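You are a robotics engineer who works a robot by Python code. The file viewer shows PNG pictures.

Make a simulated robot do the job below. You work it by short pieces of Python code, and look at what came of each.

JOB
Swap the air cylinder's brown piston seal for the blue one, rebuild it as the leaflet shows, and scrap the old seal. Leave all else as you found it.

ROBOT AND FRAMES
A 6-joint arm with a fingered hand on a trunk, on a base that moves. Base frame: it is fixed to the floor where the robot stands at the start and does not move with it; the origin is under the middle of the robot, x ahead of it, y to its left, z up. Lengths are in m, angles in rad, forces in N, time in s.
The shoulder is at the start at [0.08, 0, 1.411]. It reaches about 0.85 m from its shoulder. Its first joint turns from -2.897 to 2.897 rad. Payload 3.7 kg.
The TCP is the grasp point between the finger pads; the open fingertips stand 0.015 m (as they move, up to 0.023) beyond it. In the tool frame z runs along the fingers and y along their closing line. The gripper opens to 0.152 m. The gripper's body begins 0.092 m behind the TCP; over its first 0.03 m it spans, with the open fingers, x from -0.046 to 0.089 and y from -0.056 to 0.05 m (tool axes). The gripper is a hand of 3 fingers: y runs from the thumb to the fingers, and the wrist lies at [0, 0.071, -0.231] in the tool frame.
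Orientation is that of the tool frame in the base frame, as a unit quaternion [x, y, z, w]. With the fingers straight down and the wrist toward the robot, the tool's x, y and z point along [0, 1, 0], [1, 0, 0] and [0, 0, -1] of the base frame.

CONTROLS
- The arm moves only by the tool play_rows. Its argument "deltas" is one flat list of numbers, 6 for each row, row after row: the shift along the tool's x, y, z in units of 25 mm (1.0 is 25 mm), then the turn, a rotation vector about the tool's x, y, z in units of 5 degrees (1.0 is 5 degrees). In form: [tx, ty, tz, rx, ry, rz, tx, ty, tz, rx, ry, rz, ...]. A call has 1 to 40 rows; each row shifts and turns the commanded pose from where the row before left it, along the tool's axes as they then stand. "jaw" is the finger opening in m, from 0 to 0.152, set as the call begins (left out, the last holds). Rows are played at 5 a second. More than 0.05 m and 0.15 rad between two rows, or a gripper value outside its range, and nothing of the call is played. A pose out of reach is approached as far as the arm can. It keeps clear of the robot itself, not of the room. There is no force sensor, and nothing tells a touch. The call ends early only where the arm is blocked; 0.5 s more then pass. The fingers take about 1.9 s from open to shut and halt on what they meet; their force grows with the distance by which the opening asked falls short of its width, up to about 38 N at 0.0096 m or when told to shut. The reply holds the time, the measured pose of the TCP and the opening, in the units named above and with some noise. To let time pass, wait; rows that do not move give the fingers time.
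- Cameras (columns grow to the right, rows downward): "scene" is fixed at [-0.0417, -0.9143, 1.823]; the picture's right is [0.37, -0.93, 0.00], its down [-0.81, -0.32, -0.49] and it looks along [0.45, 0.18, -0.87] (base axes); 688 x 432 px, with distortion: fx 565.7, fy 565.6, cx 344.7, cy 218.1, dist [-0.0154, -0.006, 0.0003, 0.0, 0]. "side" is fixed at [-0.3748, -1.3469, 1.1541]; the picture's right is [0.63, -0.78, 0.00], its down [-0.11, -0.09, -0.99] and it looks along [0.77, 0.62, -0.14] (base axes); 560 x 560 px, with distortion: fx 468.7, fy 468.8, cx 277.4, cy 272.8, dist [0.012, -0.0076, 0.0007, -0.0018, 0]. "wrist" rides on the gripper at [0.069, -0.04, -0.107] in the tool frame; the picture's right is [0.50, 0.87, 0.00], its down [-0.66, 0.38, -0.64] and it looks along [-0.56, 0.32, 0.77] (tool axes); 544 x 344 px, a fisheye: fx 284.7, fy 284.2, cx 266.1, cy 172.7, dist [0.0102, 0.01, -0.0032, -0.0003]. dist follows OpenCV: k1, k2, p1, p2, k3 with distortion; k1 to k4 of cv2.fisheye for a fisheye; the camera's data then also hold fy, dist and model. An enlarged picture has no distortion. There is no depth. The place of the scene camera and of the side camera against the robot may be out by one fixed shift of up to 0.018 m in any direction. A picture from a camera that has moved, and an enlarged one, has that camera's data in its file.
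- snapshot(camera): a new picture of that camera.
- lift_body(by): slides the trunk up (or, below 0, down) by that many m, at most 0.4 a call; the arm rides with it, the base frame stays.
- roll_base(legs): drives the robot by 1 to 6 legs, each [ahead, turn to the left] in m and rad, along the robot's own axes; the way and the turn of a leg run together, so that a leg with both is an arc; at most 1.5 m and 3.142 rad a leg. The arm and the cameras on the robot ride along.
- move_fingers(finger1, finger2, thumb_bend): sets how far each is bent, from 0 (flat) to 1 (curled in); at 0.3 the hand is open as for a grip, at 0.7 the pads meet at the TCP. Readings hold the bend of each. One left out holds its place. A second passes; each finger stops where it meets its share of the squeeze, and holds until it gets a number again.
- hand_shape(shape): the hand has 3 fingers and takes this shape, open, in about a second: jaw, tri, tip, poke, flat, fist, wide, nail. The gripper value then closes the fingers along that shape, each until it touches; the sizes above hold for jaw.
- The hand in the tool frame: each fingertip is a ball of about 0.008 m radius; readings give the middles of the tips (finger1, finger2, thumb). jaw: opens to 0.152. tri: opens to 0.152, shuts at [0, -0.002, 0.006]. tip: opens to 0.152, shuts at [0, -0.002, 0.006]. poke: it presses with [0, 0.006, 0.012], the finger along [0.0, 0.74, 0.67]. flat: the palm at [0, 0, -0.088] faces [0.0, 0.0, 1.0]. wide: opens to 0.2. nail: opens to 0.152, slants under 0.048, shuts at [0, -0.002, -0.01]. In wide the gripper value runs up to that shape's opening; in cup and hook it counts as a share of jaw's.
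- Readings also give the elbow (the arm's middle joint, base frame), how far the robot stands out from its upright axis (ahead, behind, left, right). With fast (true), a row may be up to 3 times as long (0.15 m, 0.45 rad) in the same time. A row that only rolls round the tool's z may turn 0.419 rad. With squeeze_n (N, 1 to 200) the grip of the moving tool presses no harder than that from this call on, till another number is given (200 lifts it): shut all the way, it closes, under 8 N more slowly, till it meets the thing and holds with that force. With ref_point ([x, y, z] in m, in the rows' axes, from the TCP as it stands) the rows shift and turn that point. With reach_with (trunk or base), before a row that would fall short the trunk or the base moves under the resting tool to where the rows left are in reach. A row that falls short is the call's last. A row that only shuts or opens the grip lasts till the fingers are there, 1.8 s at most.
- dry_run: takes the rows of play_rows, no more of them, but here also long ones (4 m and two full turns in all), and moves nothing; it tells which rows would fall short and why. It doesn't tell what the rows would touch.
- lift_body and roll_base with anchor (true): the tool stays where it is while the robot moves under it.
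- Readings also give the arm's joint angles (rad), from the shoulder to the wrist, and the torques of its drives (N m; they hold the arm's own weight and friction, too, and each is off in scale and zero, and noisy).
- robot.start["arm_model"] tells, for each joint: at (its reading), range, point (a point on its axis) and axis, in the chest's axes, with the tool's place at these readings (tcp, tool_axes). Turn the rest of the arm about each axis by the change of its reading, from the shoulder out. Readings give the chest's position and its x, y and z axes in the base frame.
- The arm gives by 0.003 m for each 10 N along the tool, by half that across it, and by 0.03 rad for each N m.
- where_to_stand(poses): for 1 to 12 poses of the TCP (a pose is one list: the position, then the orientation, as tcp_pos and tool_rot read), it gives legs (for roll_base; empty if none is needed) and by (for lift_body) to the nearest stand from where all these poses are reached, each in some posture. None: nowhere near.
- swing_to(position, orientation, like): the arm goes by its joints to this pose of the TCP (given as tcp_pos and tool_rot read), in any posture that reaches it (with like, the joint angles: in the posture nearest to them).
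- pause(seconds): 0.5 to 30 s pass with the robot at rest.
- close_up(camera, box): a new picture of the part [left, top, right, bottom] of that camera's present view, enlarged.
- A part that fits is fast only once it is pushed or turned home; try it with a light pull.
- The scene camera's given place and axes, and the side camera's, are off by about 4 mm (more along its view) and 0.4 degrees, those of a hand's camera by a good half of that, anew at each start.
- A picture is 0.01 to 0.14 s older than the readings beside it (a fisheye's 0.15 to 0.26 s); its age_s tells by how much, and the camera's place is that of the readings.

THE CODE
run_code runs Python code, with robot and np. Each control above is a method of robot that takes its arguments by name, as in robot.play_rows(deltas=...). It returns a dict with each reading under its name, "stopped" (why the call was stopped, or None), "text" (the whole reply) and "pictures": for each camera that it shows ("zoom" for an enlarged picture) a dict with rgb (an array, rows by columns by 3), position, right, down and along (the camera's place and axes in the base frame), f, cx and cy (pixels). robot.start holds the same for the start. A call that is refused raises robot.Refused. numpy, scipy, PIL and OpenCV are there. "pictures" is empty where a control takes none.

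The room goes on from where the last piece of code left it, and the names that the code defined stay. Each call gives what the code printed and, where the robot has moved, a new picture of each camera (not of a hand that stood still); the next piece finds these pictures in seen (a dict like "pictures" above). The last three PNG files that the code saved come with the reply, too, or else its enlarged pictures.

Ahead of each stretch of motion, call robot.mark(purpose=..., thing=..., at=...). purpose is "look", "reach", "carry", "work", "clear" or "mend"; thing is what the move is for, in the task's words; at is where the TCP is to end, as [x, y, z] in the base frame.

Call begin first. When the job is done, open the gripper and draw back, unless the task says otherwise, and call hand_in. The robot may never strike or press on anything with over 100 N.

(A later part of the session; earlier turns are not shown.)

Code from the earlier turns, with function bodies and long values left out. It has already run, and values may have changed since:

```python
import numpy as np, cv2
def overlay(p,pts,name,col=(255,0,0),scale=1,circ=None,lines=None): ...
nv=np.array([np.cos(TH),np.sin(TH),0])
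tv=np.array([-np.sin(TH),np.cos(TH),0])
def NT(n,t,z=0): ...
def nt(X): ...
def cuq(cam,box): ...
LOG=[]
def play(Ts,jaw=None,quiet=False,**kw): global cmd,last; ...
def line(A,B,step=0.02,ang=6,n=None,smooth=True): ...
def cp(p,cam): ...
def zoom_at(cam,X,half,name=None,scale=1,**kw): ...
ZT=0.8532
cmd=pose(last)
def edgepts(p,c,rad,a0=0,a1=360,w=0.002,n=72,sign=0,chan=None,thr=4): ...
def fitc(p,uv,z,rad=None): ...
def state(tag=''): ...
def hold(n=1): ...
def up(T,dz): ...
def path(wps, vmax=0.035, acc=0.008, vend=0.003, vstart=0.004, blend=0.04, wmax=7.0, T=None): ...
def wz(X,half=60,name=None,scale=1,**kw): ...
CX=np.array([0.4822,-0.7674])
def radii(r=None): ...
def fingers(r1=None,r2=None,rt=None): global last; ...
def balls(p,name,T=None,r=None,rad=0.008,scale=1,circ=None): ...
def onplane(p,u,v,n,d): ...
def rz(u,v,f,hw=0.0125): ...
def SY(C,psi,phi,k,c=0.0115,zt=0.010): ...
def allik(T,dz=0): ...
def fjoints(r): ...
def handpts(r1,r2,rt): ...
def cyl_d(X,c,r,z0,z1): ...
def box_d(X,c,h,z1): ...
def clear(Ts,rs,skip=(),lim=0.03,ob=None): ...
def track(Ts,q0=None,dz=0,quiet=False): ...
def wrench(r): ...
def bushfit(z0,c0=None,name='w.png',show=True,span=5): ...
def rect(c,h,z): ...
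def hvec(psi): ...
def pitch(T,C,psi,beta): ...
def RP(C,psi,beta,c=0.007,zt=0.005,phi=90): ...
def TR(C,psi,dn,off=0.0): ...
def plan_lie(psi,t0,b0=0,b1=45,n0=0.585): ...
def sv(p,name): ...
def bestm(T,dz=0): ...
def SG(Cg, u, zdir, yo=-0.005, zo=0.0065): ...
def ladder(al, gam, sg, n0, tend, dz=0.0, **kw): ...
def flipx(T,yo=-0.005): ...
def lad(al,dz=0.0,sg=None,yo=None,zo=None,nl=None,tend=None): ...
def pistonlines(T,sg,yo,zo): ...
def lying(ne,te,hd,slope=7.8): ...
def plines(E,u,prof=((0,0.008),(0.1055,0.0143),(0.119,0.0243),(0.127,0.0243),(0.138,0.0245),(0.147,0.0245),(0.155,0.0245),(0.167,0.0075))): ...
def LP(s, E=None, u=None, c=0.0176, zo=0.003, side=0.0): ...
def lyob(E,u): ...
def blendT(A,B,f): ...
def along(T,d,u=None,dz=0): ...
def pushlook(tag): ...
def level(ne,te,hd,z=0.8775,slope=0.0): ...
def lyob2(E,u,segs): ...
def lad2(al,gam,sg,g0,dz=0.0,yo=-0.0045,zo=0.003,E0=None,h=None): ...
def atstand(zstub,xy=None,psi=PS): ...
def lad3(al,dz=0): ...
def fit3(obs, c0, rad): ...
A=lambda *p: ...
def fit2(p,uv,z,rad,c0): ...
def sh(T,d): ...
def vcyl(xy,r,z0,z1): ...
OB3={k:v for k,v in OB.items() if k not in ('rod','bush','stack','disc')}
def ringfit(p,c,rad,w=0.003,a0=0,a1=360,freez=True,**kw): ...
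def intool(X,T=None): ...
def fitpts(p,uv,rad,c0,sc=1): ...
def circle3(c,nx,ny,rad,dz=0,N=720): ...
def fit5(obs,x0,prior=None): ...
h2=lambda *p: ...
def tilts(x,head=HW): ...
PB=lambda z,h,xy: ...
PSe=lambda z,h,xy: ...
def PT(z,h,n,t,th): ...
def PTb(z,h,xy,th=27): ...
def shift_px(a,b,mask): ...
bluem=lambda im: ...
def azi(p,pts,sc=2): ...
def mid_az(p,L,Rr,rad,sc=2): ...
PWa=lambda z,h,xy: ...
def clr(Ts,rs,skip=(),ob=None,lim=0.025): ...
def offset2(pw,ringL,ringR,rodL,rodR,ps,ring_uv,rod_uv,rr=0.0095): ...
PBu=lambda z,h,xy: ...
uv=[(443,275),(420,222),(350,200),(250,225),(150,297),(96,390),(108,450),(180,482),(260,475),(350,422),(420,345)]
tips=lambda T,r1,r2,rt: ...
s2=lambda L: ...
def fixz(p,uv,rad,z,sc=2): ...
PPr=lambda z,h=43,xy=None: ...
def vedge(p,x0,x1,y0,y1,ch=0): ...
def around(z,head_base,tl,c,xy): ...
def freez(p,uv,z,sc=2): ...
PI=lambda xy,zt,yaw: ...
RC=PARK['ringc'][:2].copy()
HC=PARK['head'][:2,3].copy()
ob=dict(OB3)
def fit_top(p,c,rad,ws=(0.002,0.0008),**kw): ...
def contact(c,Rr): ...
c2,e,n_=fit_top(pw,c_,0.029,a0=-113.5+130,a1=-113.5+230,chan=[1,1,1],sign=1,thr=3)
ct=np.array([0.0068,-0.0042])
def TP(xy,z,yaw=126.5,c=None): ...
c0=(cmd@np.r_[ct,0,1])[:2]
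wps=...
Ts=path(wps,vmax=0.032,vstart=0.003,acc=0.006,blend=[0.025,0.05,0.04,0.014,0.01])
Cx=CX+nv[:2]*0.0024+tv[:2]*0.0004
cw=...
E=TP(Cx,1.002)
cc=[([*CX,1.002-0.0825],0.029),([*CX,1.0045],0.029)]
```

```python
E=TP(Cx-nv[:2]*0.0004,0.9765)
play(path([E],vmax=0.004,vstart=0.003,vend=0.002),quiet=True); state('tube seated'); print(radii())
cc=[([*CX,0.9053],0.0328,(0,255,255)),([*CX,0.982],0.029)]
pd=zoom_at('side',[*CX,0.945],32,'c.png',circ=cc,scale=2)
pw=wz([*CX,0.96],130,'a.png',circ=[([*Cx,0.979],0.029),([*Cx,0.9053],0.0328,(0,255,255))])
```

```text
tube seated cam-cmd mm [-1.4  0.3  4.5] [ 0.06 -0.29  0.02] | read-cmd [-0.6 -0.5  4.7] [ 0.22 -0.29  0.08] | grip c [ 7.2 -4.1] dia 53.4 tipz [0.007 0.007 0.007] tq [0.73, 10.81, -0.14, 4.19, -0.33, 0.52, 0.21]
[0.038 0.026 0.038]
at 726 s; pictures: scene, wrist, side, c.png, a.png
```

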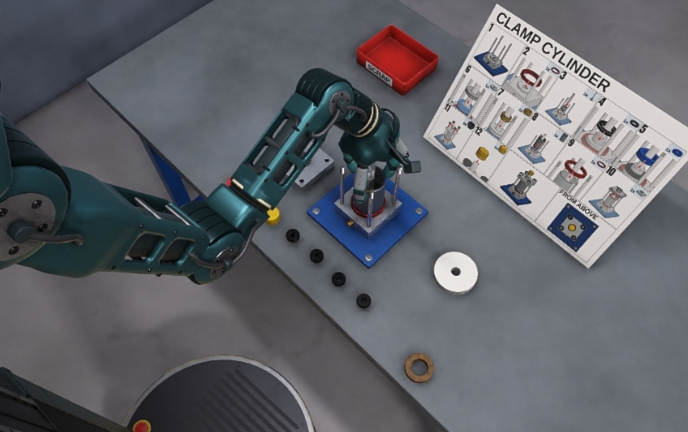

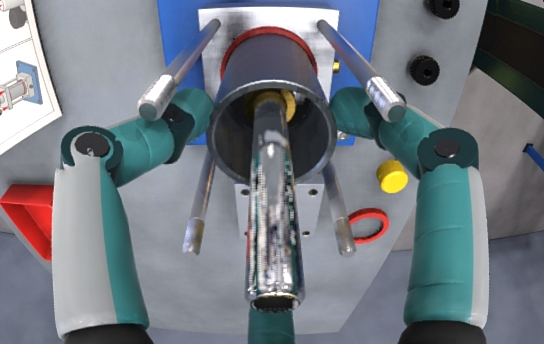

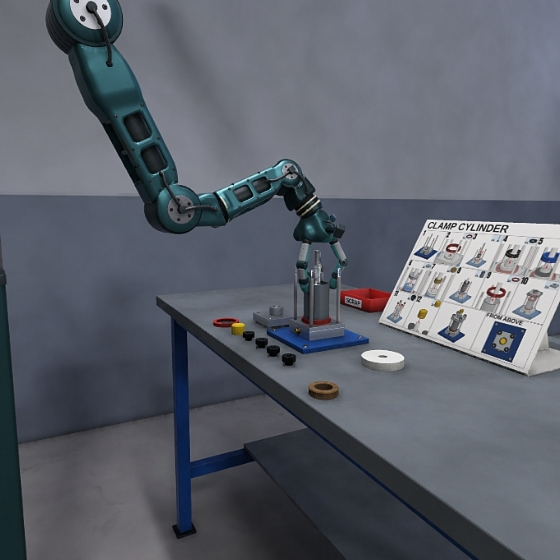

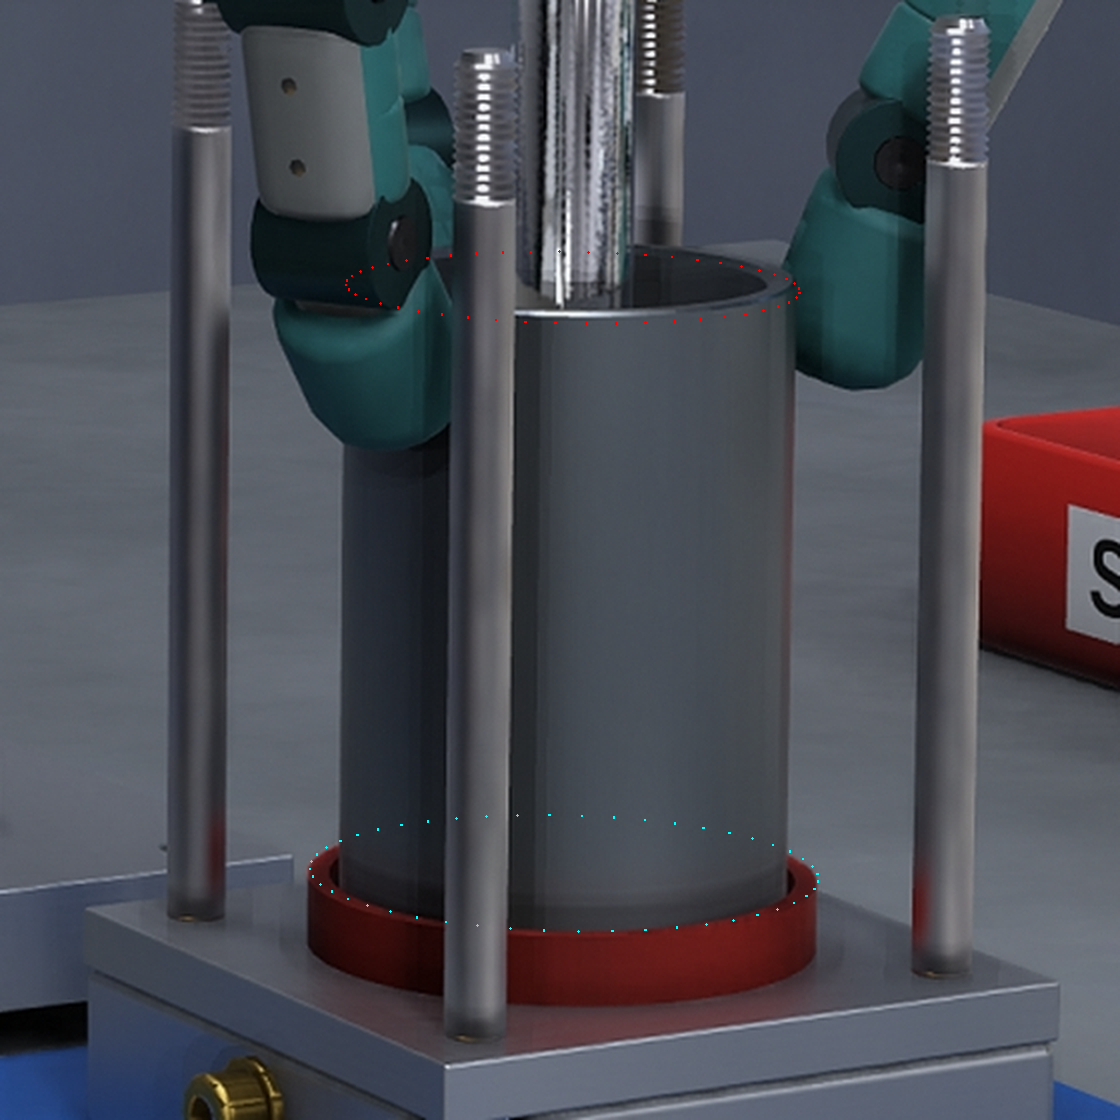

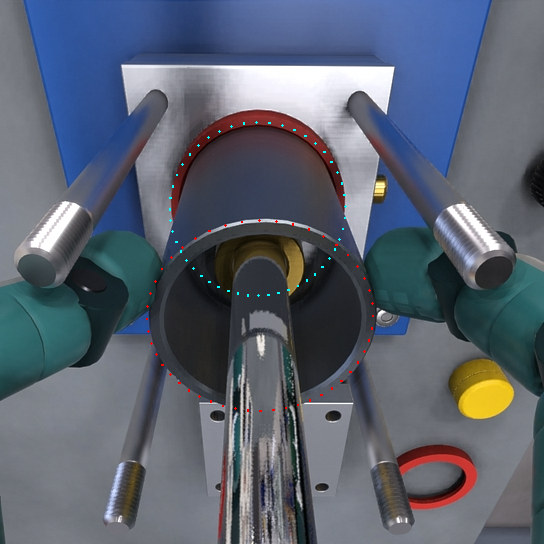

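```python
ps=zoom_at('scene',[*RC,0.86],24)
c=np.r_[RC,ZT+0.0102]
for w in (0.007,0.002,0.001):
    uv=edgepts(ps,c,0.0328,w=w,chan=[1,-0.5,-0.5],sign=-1,thr=5,a0=-40,a1=110); x,e=fitc(ps,uv,c[2],0.0328); c=np.r_[x[:2],c[2]]
print(c,e,len(uv)); overlay(ps,None,'a.png',circ=[(c,0.0328,(0,255,0)),(c-[0,0,0.0102],0.0328,(0,255,255))])
pd=zoom_at('side',c,24,'b.png',circ=[(c,0.0328,(0,255,0)),(c-[0,0,0.0102],0.0328,(0,255,255))])
RC2=c[:2].copy()
for y in (126.5,135,140,150): print(y,[round(bestm(TP(RC2,z,y))[0],3) for z in (0.868,0.95,1.0,1.05,1.09)])
ob=dict(OB3); ob['rodc']=vcyl(CX,0.008,0.9,1.056); ob['tubec']=vcyl(CX,0.029,0.898,0.983); del ob['tube']
for k in ('pbush','bush','rod','washer','seal','low','nutF','nutR','nutB','nutL'): ob.pop(k)
OB4=ob
clr([TP(CX,0.9805)],(0.038,0.027,0.038),ob=OB4); clr([TP(CX,0.9805)],(0.052,0.041,0.052),ob=OB4); clr([TP(CX,1.0)],(0.052,0.041,0.052),ob=OB4)
clr([TP(RC2,0.868)],(0.052,0.041,0.052),ob=OB4,skip=('ring',)); clr([TP(RC2,0.868,140)],(0.052,0.041,0.052),ob=OB4,skip=('ring',))
```

```text
Traceback (most recent call last):
  File "code272", line 4, in <module>
    uv=edgepts(ps,c,0.0328,w=w,chan=[1,-0.5,-0.5],sign=-1,thr=5,a0=-40,a1=110); x,e=fitc(ps,uv,c[2],0.0328); c=np.r_[x[:2],c[2]]
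                                                                                    ~~~~^^^^^^^^^^^^^^^^^^^
  File "code23", line 20, in fitc
    x0=np.r_[m,np.linalg.norm(X-m,axis=1).mean()]
               ~~~~~~~~~~~~~~^^^^^^^^^^^^
numpy.exceptions.AxisError: axis 1 is out of bounds for array of dimension 1
at 726 s; pictures: 1626_zoom.png
```

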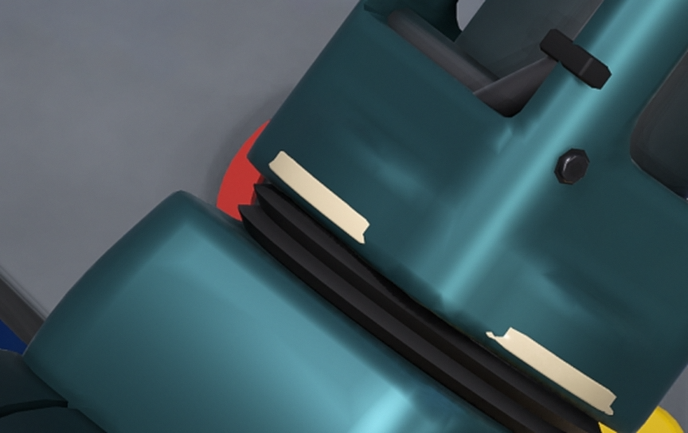

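```python
r_old=[r for r in LOG if 'scene' in r.get('pictures',{}) and 711<r['time_s']<715][-1]
ps=cp(r_old['pictures']['scene'],'scene')
c=np.r_[RC,ZT+0.0102]
for w in (0.008,0.004,0.003):
    uv=edgepts(ps,c,0.0328,w=w,chan=[1,-0.5,-0.5],sign=-1,thr=5,a0=-60,a1=130); x,e=fitc(ps,uv,c[2],0.0328); c=np.r_[x[:2],c[2]]
print(c,e,len(uv),(c[:2]-RC)*1000)
pd=zoom_at('side',c,24,'b.png',circ=[(c,0.0328,(0,255,0)),(c-[0,0,0.0102],0.0328,(0,255,255))])
RC2=c[:2].copy()
for y in (126.5,135,140,150): print(y,[round(bestm(TP(RC2,z,y))[0],3) for z in (0.868,0.95,1.0,1.05,1.09)])
ob=dict(OB3); ob['rodc']=vcyl(CX,0.008,0.9,1.056); ob['tubec']=vcyl(CX,0.029,0.898,0.983); del ob['tube']
for k in ('pbush','bush','rod','washer','seal','low','nutF','nutR','nutB','nutL'): ob.pop(k)
OB4=ob
clr([TP(CX,0.9805)],(0.038,0.027,0.038),ob=OB4); clr([TP(CX,0.9805)],(0.052,0.041,0.052),ob=OB4); clr([TP(CX,1.0)],(0.052,0.041,0.052),ob=OB4)
clr([TP(RC2,0.868)],(0.052,0.041,0.052),ob=OB4,skip=('ring',)); clr([TP(RC2,0.868,140)],(0.052,0.041,0.052),ob=OB4,skip=('ring',))
```

```text
Traceback (most recent call last):
  File "code273", line 1, in <module>
    r_old=[r for r in LOG if 'scene' in r.get('pictures',{}) and 711<r['time_s']<715][-1]
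          ~~~~~~~~~~~~~~~~~~~~~~~~~~~~~~~~~~~~~~~~~~~~~~~~~~~~~~~~~~~~~~~~~~~~~~~~~~~^^^^
IndexError: list index out of range
at 726 s; pictures: none, as the robot has not moved
```

```python
c=np.r_[RC,ZT+0.0102]
pw=cp(cuq('wrist',[340,195,400,255]),'wrist')
for w in (0.008,0.004,0.002):
    uv=edgepts(pw,c,0.0328,w=w,chan=[1,-0.5,-0.5],sign=-1,thr=3,a0=-20,a1=150); x,e=fitc(pw,uv,c[2],0.0328); c=np.r_[x[:2],c[2]]
print(c,e,len(uv),(c[:2]-RC)*1000)
overlay(pw,None,'a.png',circ=[(c,0.0328,(0,255,0))])
pd=zoom_at('side',c,24,'b.png',circ=[(c,0.0328,(0,255,0)),(c-[0,0,0.0102],0.0328,(0,255,255))])
RC2=c[:2].copy()
for y in (126.5,135,140,150): print(y,[round(bestm(TP(RC2,z,y))[0],3) for z in (0.868,0.95,1.0,1.05,1.09)])
ob=dict(OB3); ob['rodc']=vcyl(CX,0.008,0.9,1.056); ob['tubec']=vcyl(CX,0.029,0.898,0.983); del ob['tube']
for k in ('pbush','bush','rod','washer','seal','low','nutF','nutR','nutB','nutL'): ob.pop(k)
OB4=ob
clr([TP(CX,0.9805)],(0.038,0.027,0.038),ob=OB4); clr([TP(CX,0.9805)],(0.052,0.041,0.052),ob=OB4); clr([TP(CX,1.0)],(0.052,0.041,0.052),ob=OB4)
clr([TP(RC2,0.868)],(0.052,0.041,0.052),ob=OB4,skip=('ring',)); clr([TP(RC2,0.868,140)],(0.052,0.041,0.052),ob=OB4,skip=('ring',))
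```

```text
[ 0.451 -0.515  0.863] 7.616532257972639e-05 54 [ 5.348 -5.386]
126.5 [np.float64(0.61), np.float64(0.368), np.float64(0.227), np.float64(0.093), np.float64(-0.01)]
135 [np.float64(0.696), np.float64(0.447), np.float64(0.3), np.float64(0.156), np.float64(0.045)]
140 [np.float64(0.747), np.float64(0.492), np.float64(0.341), np.float64(0.192), np.float64(0.075)]
150 [np.float64(0.799), np.float64(0.578), np.float64(0.417), np.float64(0.256), np.float64(0.129)]
tubec -2.5@0(ft.2)  studR 3.8@0(ft.1)  studF 3.8@0(f1.1)  rodc 12.6@0(palm)  studL 22.0@0(f2.1)  studB 22.6@0(f2.1)
studR 4.8@0(ft.1)  studF 4.9@0(f1.1)  tubec 11.3@0(ft.2)  rodc 12.6@0(palm)
studR 5.3@0(ft.1)  studF 5.4@0(f1.1)  tubec 14.2@0(ft.2)
head -5.8@0(ft.1)  table 0.8@0(f1.2)
head -3.8@0(ft.1)  table 0.8@0(f1.2)
at 726 s; pictures: a.png, b.png
```

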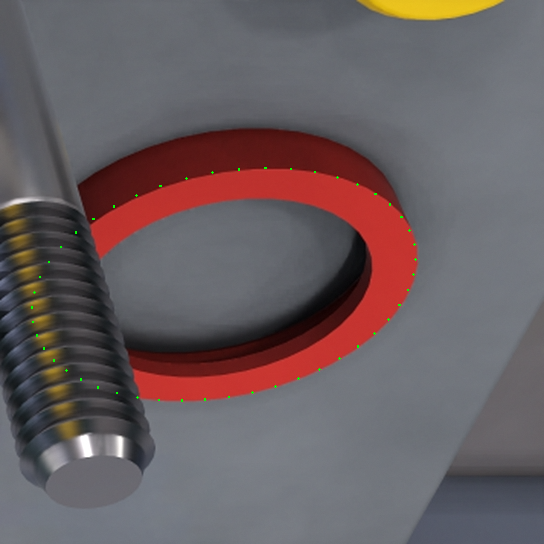

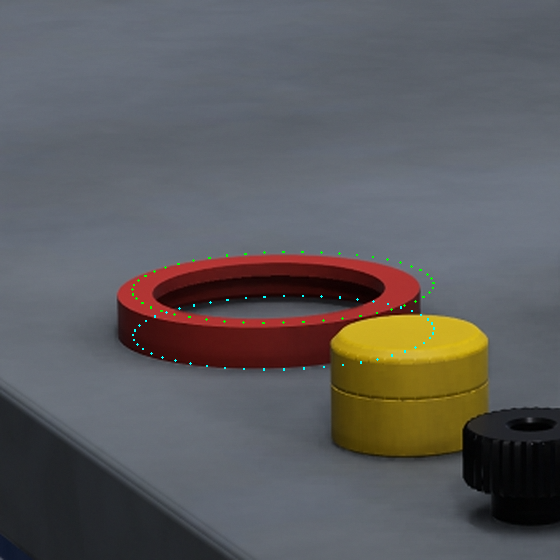

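```python
RC2=RC+np.array([0.0032,-0.0032])
def tbox(c,half,z0,z1,ang=-23.5):
    a=np.radians(ang); M=np.array([[np.cos(a),np.sin(a)],[-np.sin(a),np.cos(a)]])
    def f(X):
        q=np.abs((X[:,:2]-np.array(c[:2]))@M.T)-half; dz=np.maximum(z0-X[:,2],X[:,2]-z1); Q=np.c_[q,dz]
        return np.linalg.norm(np.maximum(Q,0),axis=1)+np.minimum(Q.max(1),0)
    return f
OB4['head']=tbox(HC,0.047,ZT,ZT+0.023); OB4['boss']=vcyl(HC,0.019,ZT,ZT+0.042)
clr([TP(RC2,0.868)],(0.052,0.041,0.052),ob=OB4,skip=('ring',)); clr([TP(RC2,0.868,140)],(0.052,0.041,0.052),ob=OB4,skip=('ring',))
U0=up(cmd,0.004)
A_=TP(RC2,0.888,135)
wps=[TP(Cx,1.05),TP(NT(0.72,-0.44,0)[:2],1.06,132),TP(NT(0.63,-0.31,0)[:2],0.98,135),TP(RC2,0.92,135),(A_,0.015)]
Ts=path(wps,vmax=0.032,vstart=0.005,blend=[0.008,0.03,0.04,0.015],T=U0)
print(track(Ts)); print(clr(Ts,(0.052,0.041,0.052),ob=OB4))
for T in Ts: print(np.round(nt(T[:3,3]),4),end=' '); clr([T],(0.052,0.041,0.052),ob=OB4,lim=0.02)
```

```text
table 0.8@0(f1.2)  head 13.8@0(ft.2)
table 0.8@0(f1.2)  head 10.6@0(ft.2)
rows 17 min margin 0.33 @6 max jump 0.08 min |q6| 1.38 end q [-0.683  0.165  0.     1.512 -0.634 -1.379 -1.982]
0.33484828400414046
studF 3.7@0(f1.1)  studR 6.6@0(ft.1)  tubec 9.7@0(f1.2)  ring 14.7@16(f1.2)  head 17.5@16(ft.2)  table 20.8@16(f1.2)  rodc 21.5@0(palm)  studB 23.8@4(ft.2)
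0.0036558310874421768
[ 0.75  -0.503  0.989] studF 3.7@0(f1.1)  studR 6.6@0(ft.1)  tubec 9.7@0(f1.2)
[ 0.75  -0.503  1.006] studF 5.4@0(f1.2)  studR 8.1@0(ft.2)  tubec 16.6@0(f1.2)
[ 0.75  -0.503  1.031] studF 8.3@0(f1.2)  studR 10.4@0(ft.2)
[ 0.746 -0.492  1.052] 
[ 0.733 -0.463  1.056] 
[ 0.719 -0.436  1.056] 
[ 0.704 -0.411  1.047] 
[ 0.688 -0.388  1.033] 
[ 0.672 -0.364  1.018] 
[ 0.656 -0.341  1.004] 
[ 0.64  -0.318  0.989] 
[ 0.627 -0.301  0.968] 
[ 0.62  -0.291  0.943] 
[ 0.616 -0.285  0.924] 
[ 0.615 -0.284  0.909] 
[ 0.615 -0.284  0.895] head 19.9@0(ft.2)
[ 0.615 -0.284  0.888] ring 14.7@0(f1.2)  head 17.5@0(ft.2)
at 726 s; pictures: none, as the robot has not moved
```

```python
A_=TP(RC2,0.886)
wps=[TP(Cx,1.05),TP(NT(0.72,-0.44,0)[:2],1.06),TP(NT(0.63,-0.31,0)[:2],0.98),TP(RC2,0.92),(A_,0.015)]
Ts=path(wps,vmax=0.032,vstart=0.005,blend=[0.008,0.03,0.04,0.015],T=U0)
assert track(Ts)>0.05 and clr(Ts,(0.052,0.041,0.052),ob=OB4)>0.003
robot.mark(purpose='clear',thing='tube',at=list(wps[0][:3,3]))
play([U0],quiet=True)
fingers(r1=0.0505,r2=0.0395,rt=0.0515)
pd=zoom_at('side',[*CX,0.945],32,'c.png',circ=[([*CX,0.9053],0.0328,(0,255,255)),([*CX,0.983],0.029)])
robot.mark(purpose='reach',thing='upper red ring',at=list(TP(RC2,0.868)[:3,3]))
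play(Ts,quiet=True); state('above ring'); print(radii())
pw=wz([*RC2,0.8634],95,'a.png',circ=[([*RC2,0.8634],0.0328,(0,255,0))])
pd=zoom_at('side',[*RC2,0.875],32); balls(pd,'b.png',circ=[([*RC2,0.8634],0.0328,(0,255,0))])
```

```text
rows 18 min margin 0.30 @6 max jump 0.08 min |q6| 1.40 end q [-0.691  0.198  0.     1.459 -0.67  -1.458 -1.844]
studF 3.7@0(f1.1)  studR 6.6@0(ft.1)  tubec 9.7@0(f1.2)  ring 12.8@17(f1.2)  table 18.8@17(f1.2)  head 19.0@17(ft.2)  rodc 20.4@4(ft.2)  studB 24.2@2(f2.2)
t 727.3 bend [0.47, 0.53, 0.47] radii [0.052 0.04  0.052] z [0.007 0.007 0.006] None
above ring cam-cmd mm [-1.5 -0.9 -0.2] [ 0.06 -0.08  0.19] | read-cmd [-0.9 -0.1  1.1] [ 0.18 -0.18  0.08] | grip c [ 7.4 -4.3] dia 81.3 tipz [0.007 0.006 0.006] tq [0.86, 10.3, 0.0, 5.07, -0.54, 0.26, 0.15]
[0.052 0.04  0.052]
at 731 s; pictures: scene, wrist, side, c.png, a.png, b.png
```

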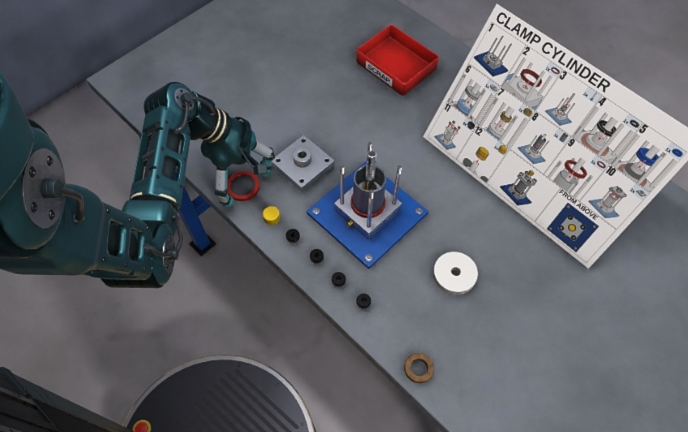

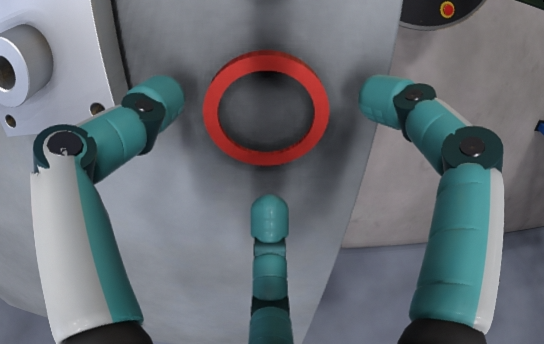

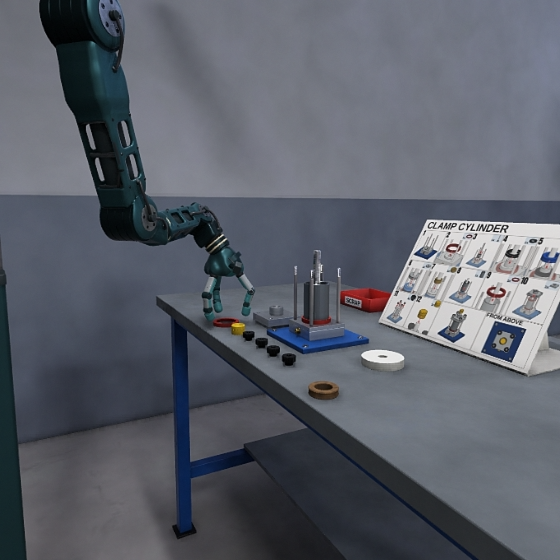

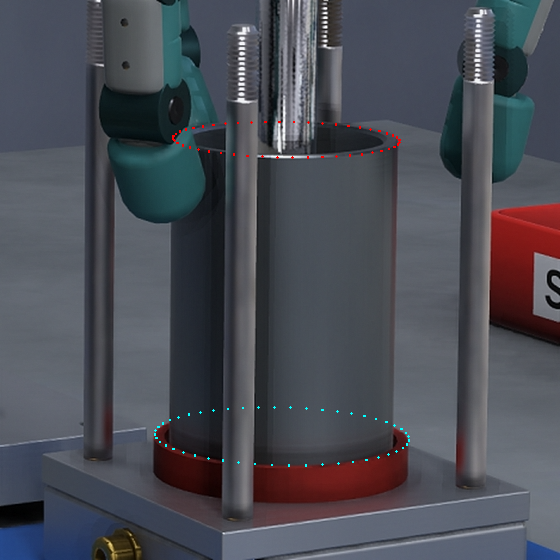

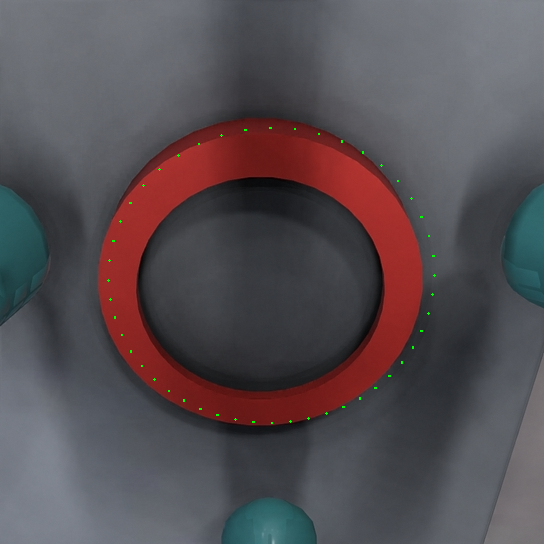

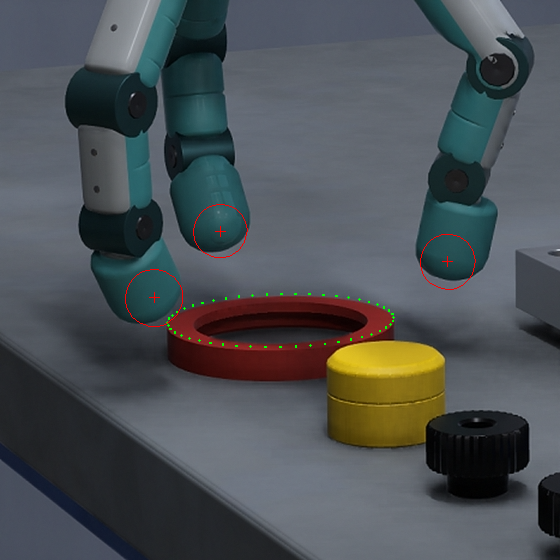

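```python
def fit_red(p,c,ws=(0.004,0.0012),a0=-113.5+75,a1=-113.5+285,rad=0.0328):
    c=np.array(c,float)
    for w in ws:
        uv=edgepts(p,c,rad,w=w,chan=[1,-0.5,-0.5],sign=-1,thr=3,a0=a0,a1=a1); x,e=fitc(p,uv,c[2],rad); c=np.r_[x[:2],c[2]]
    return c,e,len(uv)
c,e,n_=fit_red(pw,[*RC2,0.8624]); print(c,e,n_,(c[:2]-RC2)*1000)
RC3=RC2+np.clip(c[:2]-RC2,-0.003,0.003)
G=TP(RC3,0.8668)
play(path([G],vmax=0.007,vstart=0.004,vend=0.002),quiet=True); state('at ring')
pw=wz([*RC3,0.8634],100); c,e,n_=fit_red(pw,[*RC3,0.8624]); print(c,e,n_,intool(c))
overlay(pw,None,'a.png',circ=[(c,0.0328,(0,255,0))])
pd=zoom_at('side',[*RC2,0.868],28); balls(pd,'b.png',circ=[([*RC2,0.8634],0.0328,(0,255,0))],scale=2)
```

```text
[ 0.452 -0.513  0.862] 7.634072587056964e-05 72 [2.749 0.417]
at ring cam-cmd mm [0.1 2.3 1.8] [ 0.07 -0.07  0.1 ] | read-cmd [0.5 2.3 2.1] [ 0.18 -0.18  0.08] | grip c [ 7.4 -4.3] dia 81.3 tipz [0.007 0.006 0.006] tq [0.9, 11.26, 0.11, 4.54, -0.52, 0.13, 0.16]
[ 0.45  -0.515  0.862] 7.896058241229839e-05 72 [ 9.7 -4.7  4.4]
at 733 s; pictures: scene, wrist, side, a.png, b.png
```

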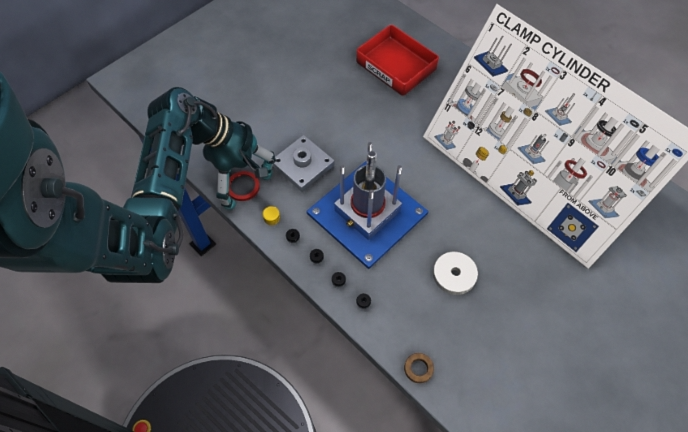

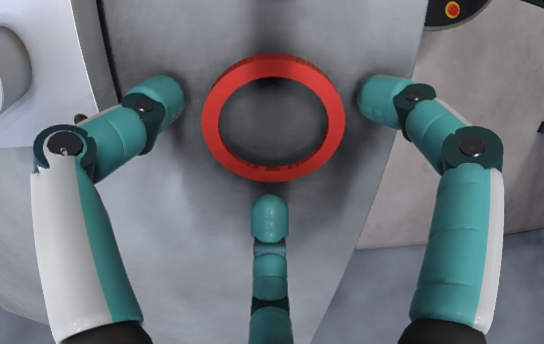

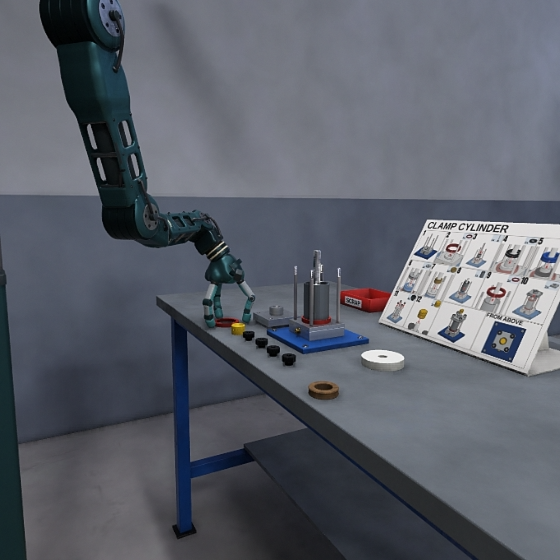

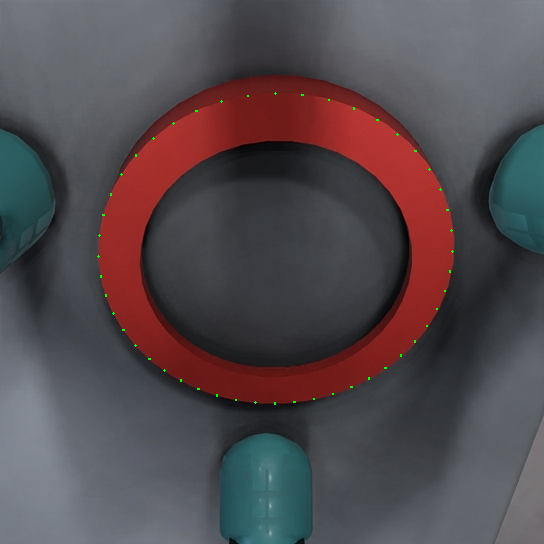

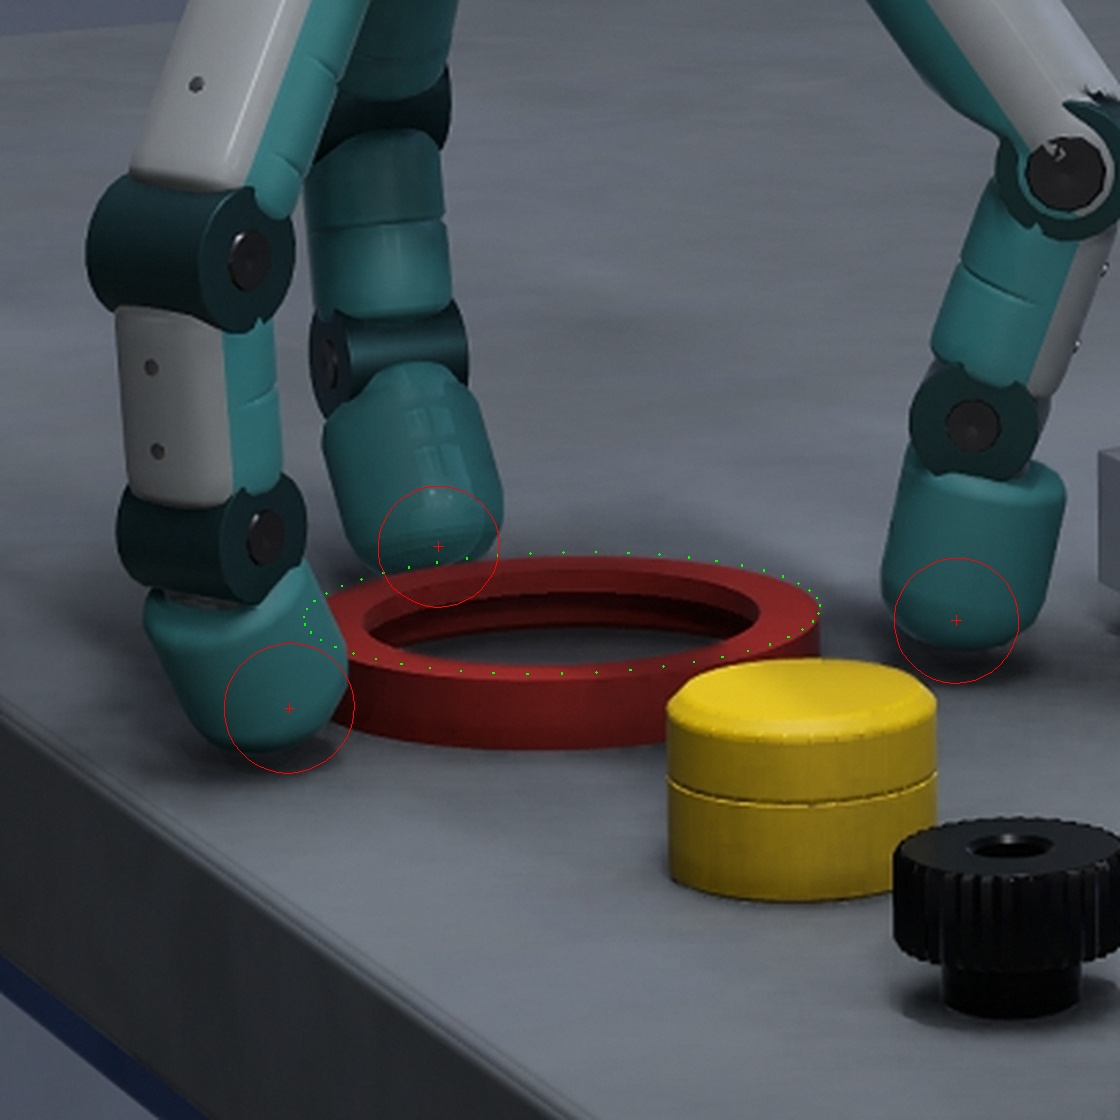

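```python
G=up(cmd,-0.0026); G[:3,3]+=G[:3,:3]@[0.0008,0,0]
play(line(cmd,G,n=2),quiet=True); state('at ring')
pw=wz([*RC3,0.8634],100); c,e,n_=fit_red(pw,[*RC3,0.8602]); print(c,e,n_,intool(c))
uv=edgepts(pw,c,0.0328,w=0.001,chan=[1,-0.5,-0.5],sign=-1,thr=3,a0=-113.5+75,a1=-113.5+285); x,e=fitpts(pw,uv,0.0328,c); print(x,np.std(e),intool(x))
pd=zoom_at('side',[*RC2,0.868],28); balls(pd,'b.png',circ=[([*RC2,0.8622],0.0328,(0,255,0))],scale=2)
```

```text
at ring cam-cmd mm [-2.   1.9  1.4] [ 0.05 -0.06  0.11] | read-cmd [-1.6  1.2  2.1] [ 0.18 -0.18  0.08] | grip c [ 7.2 -4.4] dia 81.1 tipz [0.007 0.006 0.006] tq [1.17, 10.95, -0.29, 4.44, -0.48, 0.08, 0.03]
[ 0.451 -0.513  0.86 ] 0.00023616588287997398 72 [ 6.4 -4.6  4. ]
[ 0.451 -0.515  0.862] 0.058150341283246344 [ 8.4 -5.7  1.8]
at 733 s; pictures: scene, wrist, side, b.png
```

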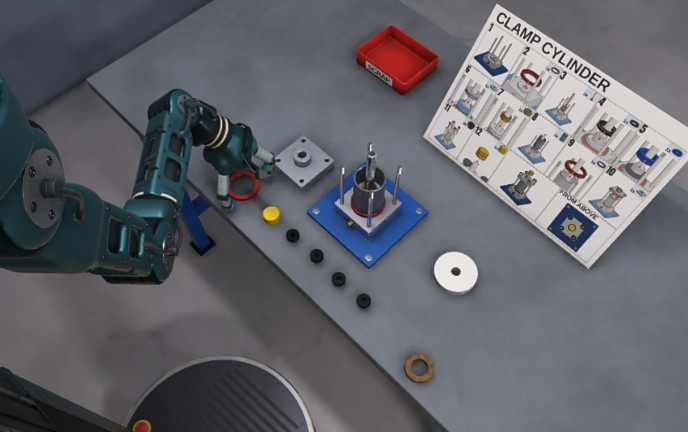

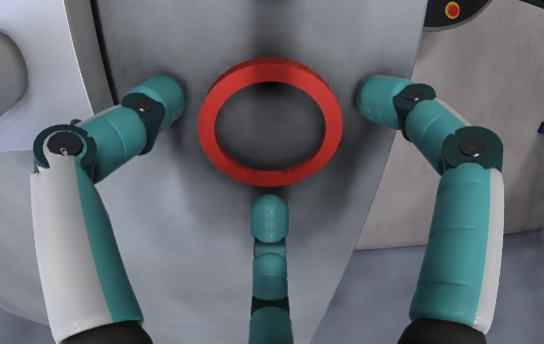

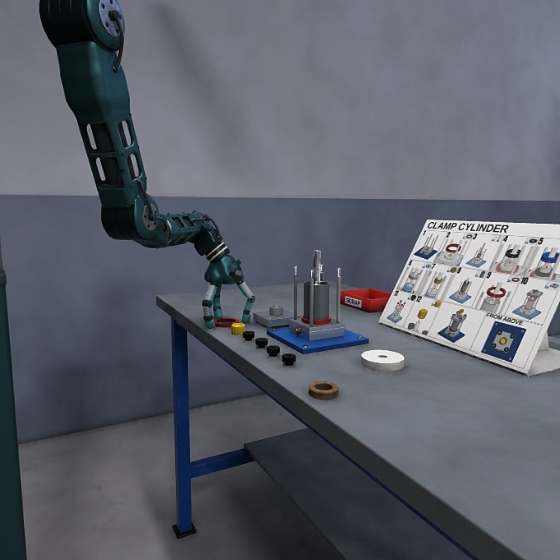

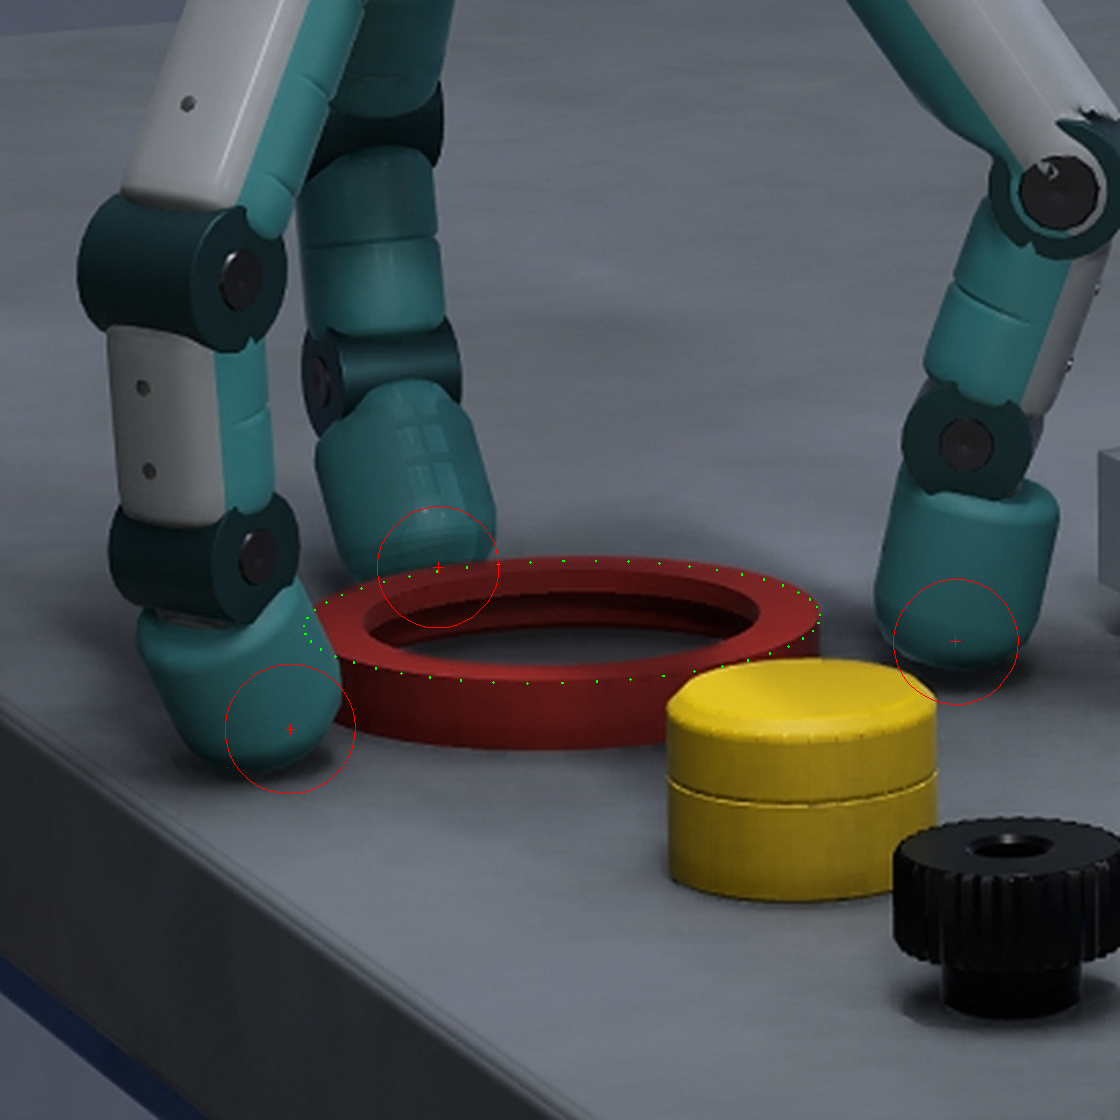

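```python
cr=np.array([0.0074,-0.0050])
rc=contact(cr,0.0405); print(rc)
fingers(*(rc-0.0042))
play(hold(1),quiet=True); state('ring grip'); print(radii())
L1=up(cmd,0.022)
robot.mark(purpose='carry',thing='upper red ring',at=list(TP(CX,0.9885,c=cr)[:3,3]))
play(path([L1],vmax=0.008,vstart=0.003,vend=0.007),quiet=True); state('lift'); print(radii())
X=(cmd@[*cr,0.003,1])[:3]
pw=wz(X,100); c,e,n_=fit_red(pw,X,a0=-113.5+130,a1=-113.5+230); print(c,e,n_,intool(c))
overlay(pw,None,'a.png',circ=[(c,0.0328,(0,255,0))])
pd=zoom_at('side',X,28); balls(pd,'b.png',circ=[(X,0.0328,(0,255,0))])
```

```text
[0.044 0.032 0.045]
t 734.8 bend [0.52, 0.59, 0.51] radii [0.042 0.03  0.043] z [0.007 0.007 0.005] None
ring grip cam-cmd mm [-2.   2.2  1.9] [0.07 0.01 0.11] | read-cmd [-0.3  0.9  2.9] [ 0.18 -0.18  0.08] | grip c [ 7.6 -4.8] dia 61.6 tipz [0.007 0.007 0.005] tq [0.78, 10.3, 0.12, 4.26, -0.47, 0.05, 0.14]
[0.042 0.03  0.043]
lift cam-cmd mm [-1.7  1.2  0.1] [ 0.11 -0.14  0.1 ] | read-cmd [-1.1  1.3  1. ] [ 0.18 -0.18  0.08] | grip c [ 7.6 -4.8] dia 61.6 tipz [0.007 0.007 0.005] tq [0.94, 11.34, -0.16, 4.34, -0.45, 0.07, 0.04]
[0.042 0.03  0.043]
Traceback (most recent call last):
  File "code279", line 9, in <module>
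    pw=wz(X,100); c,e,n_=fit_red(pw,X,a0=-113.5+130,a1=-113.5+230); print(c,e,n_,intool(c))
                         ~~~~~~~^^^^^^^^^^^^^^^^^^^^^^^^^^^^^^^^^^
  File "code277", line 4, in fit_red
    uv=edgepts(p,c,rad,w=w,chan=[1,-0.5,-0.5],sign=-1,thr=3,a0=a0,a1=a1); x,e=fitc(p,uv,c[2],rad); c=np.r_[x[:2],c[2]]
                                                                              ~~~~^^^^^^^^^^^^^^^
  File "code23", line 20, in fitc
    x0=np.r_[m,np.linalg.norm(X-m,axis=1).mean()]
               ~~~~~~~~~~~~~~^^^^^^^^^^^^
numpy.exceptions.AxisError: axis 1 is out of bounds for array of dimension 1
at 736 s; pictures: scene, wrist, side, 1661_zoom.png
```

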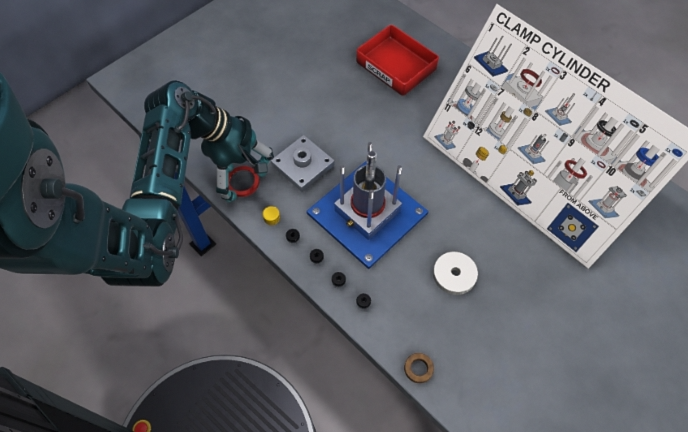

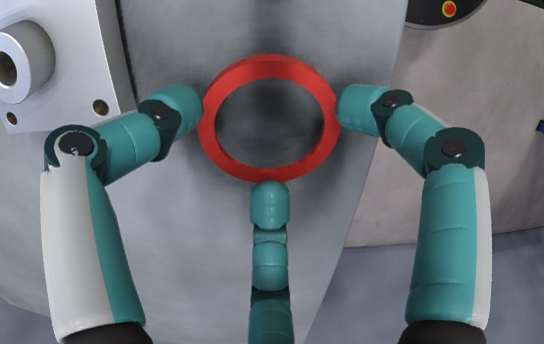

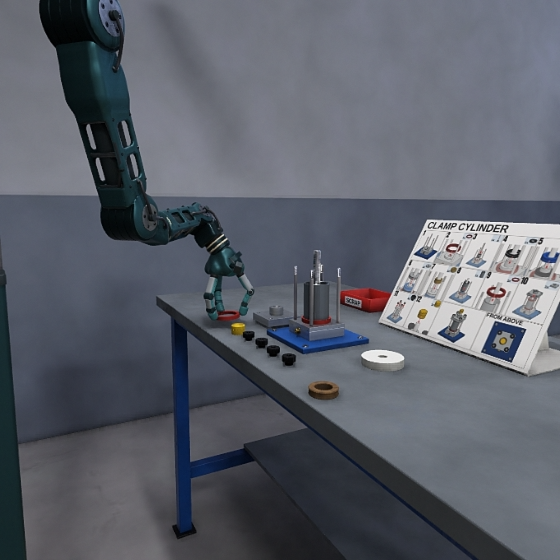

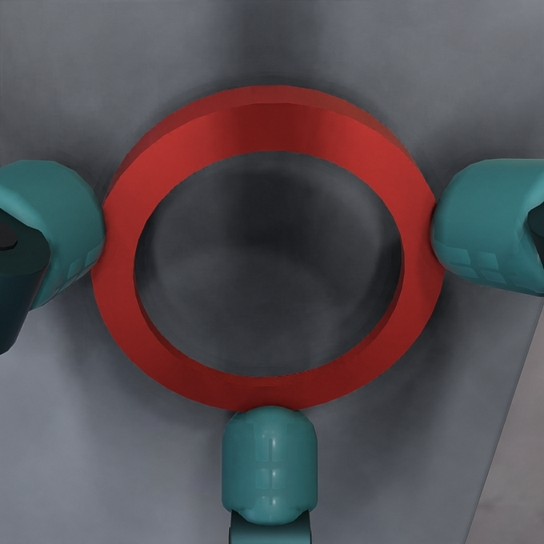

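```python
X=(cmd@[*cr,0.003,1])[:3]
c,e,n_=fit_red(pw,X,ws=(0.002,0.001)); print(c,e,n_,intool(c))
overlay(pw,None,'a.png',circ=[(c,0.0328,(0,255,0))])
pd=zoom_at('side',X,28); balls(pd,'b.png',circ=[(X,0.0328,(0,255,0))],scale=2)
```

```text
[ 0.451 -0.517  0.883] 0.00018552237007597033 69 [ 8.8 -7.1  3. ]
at 736 s; pictures: a.png, b.png
```

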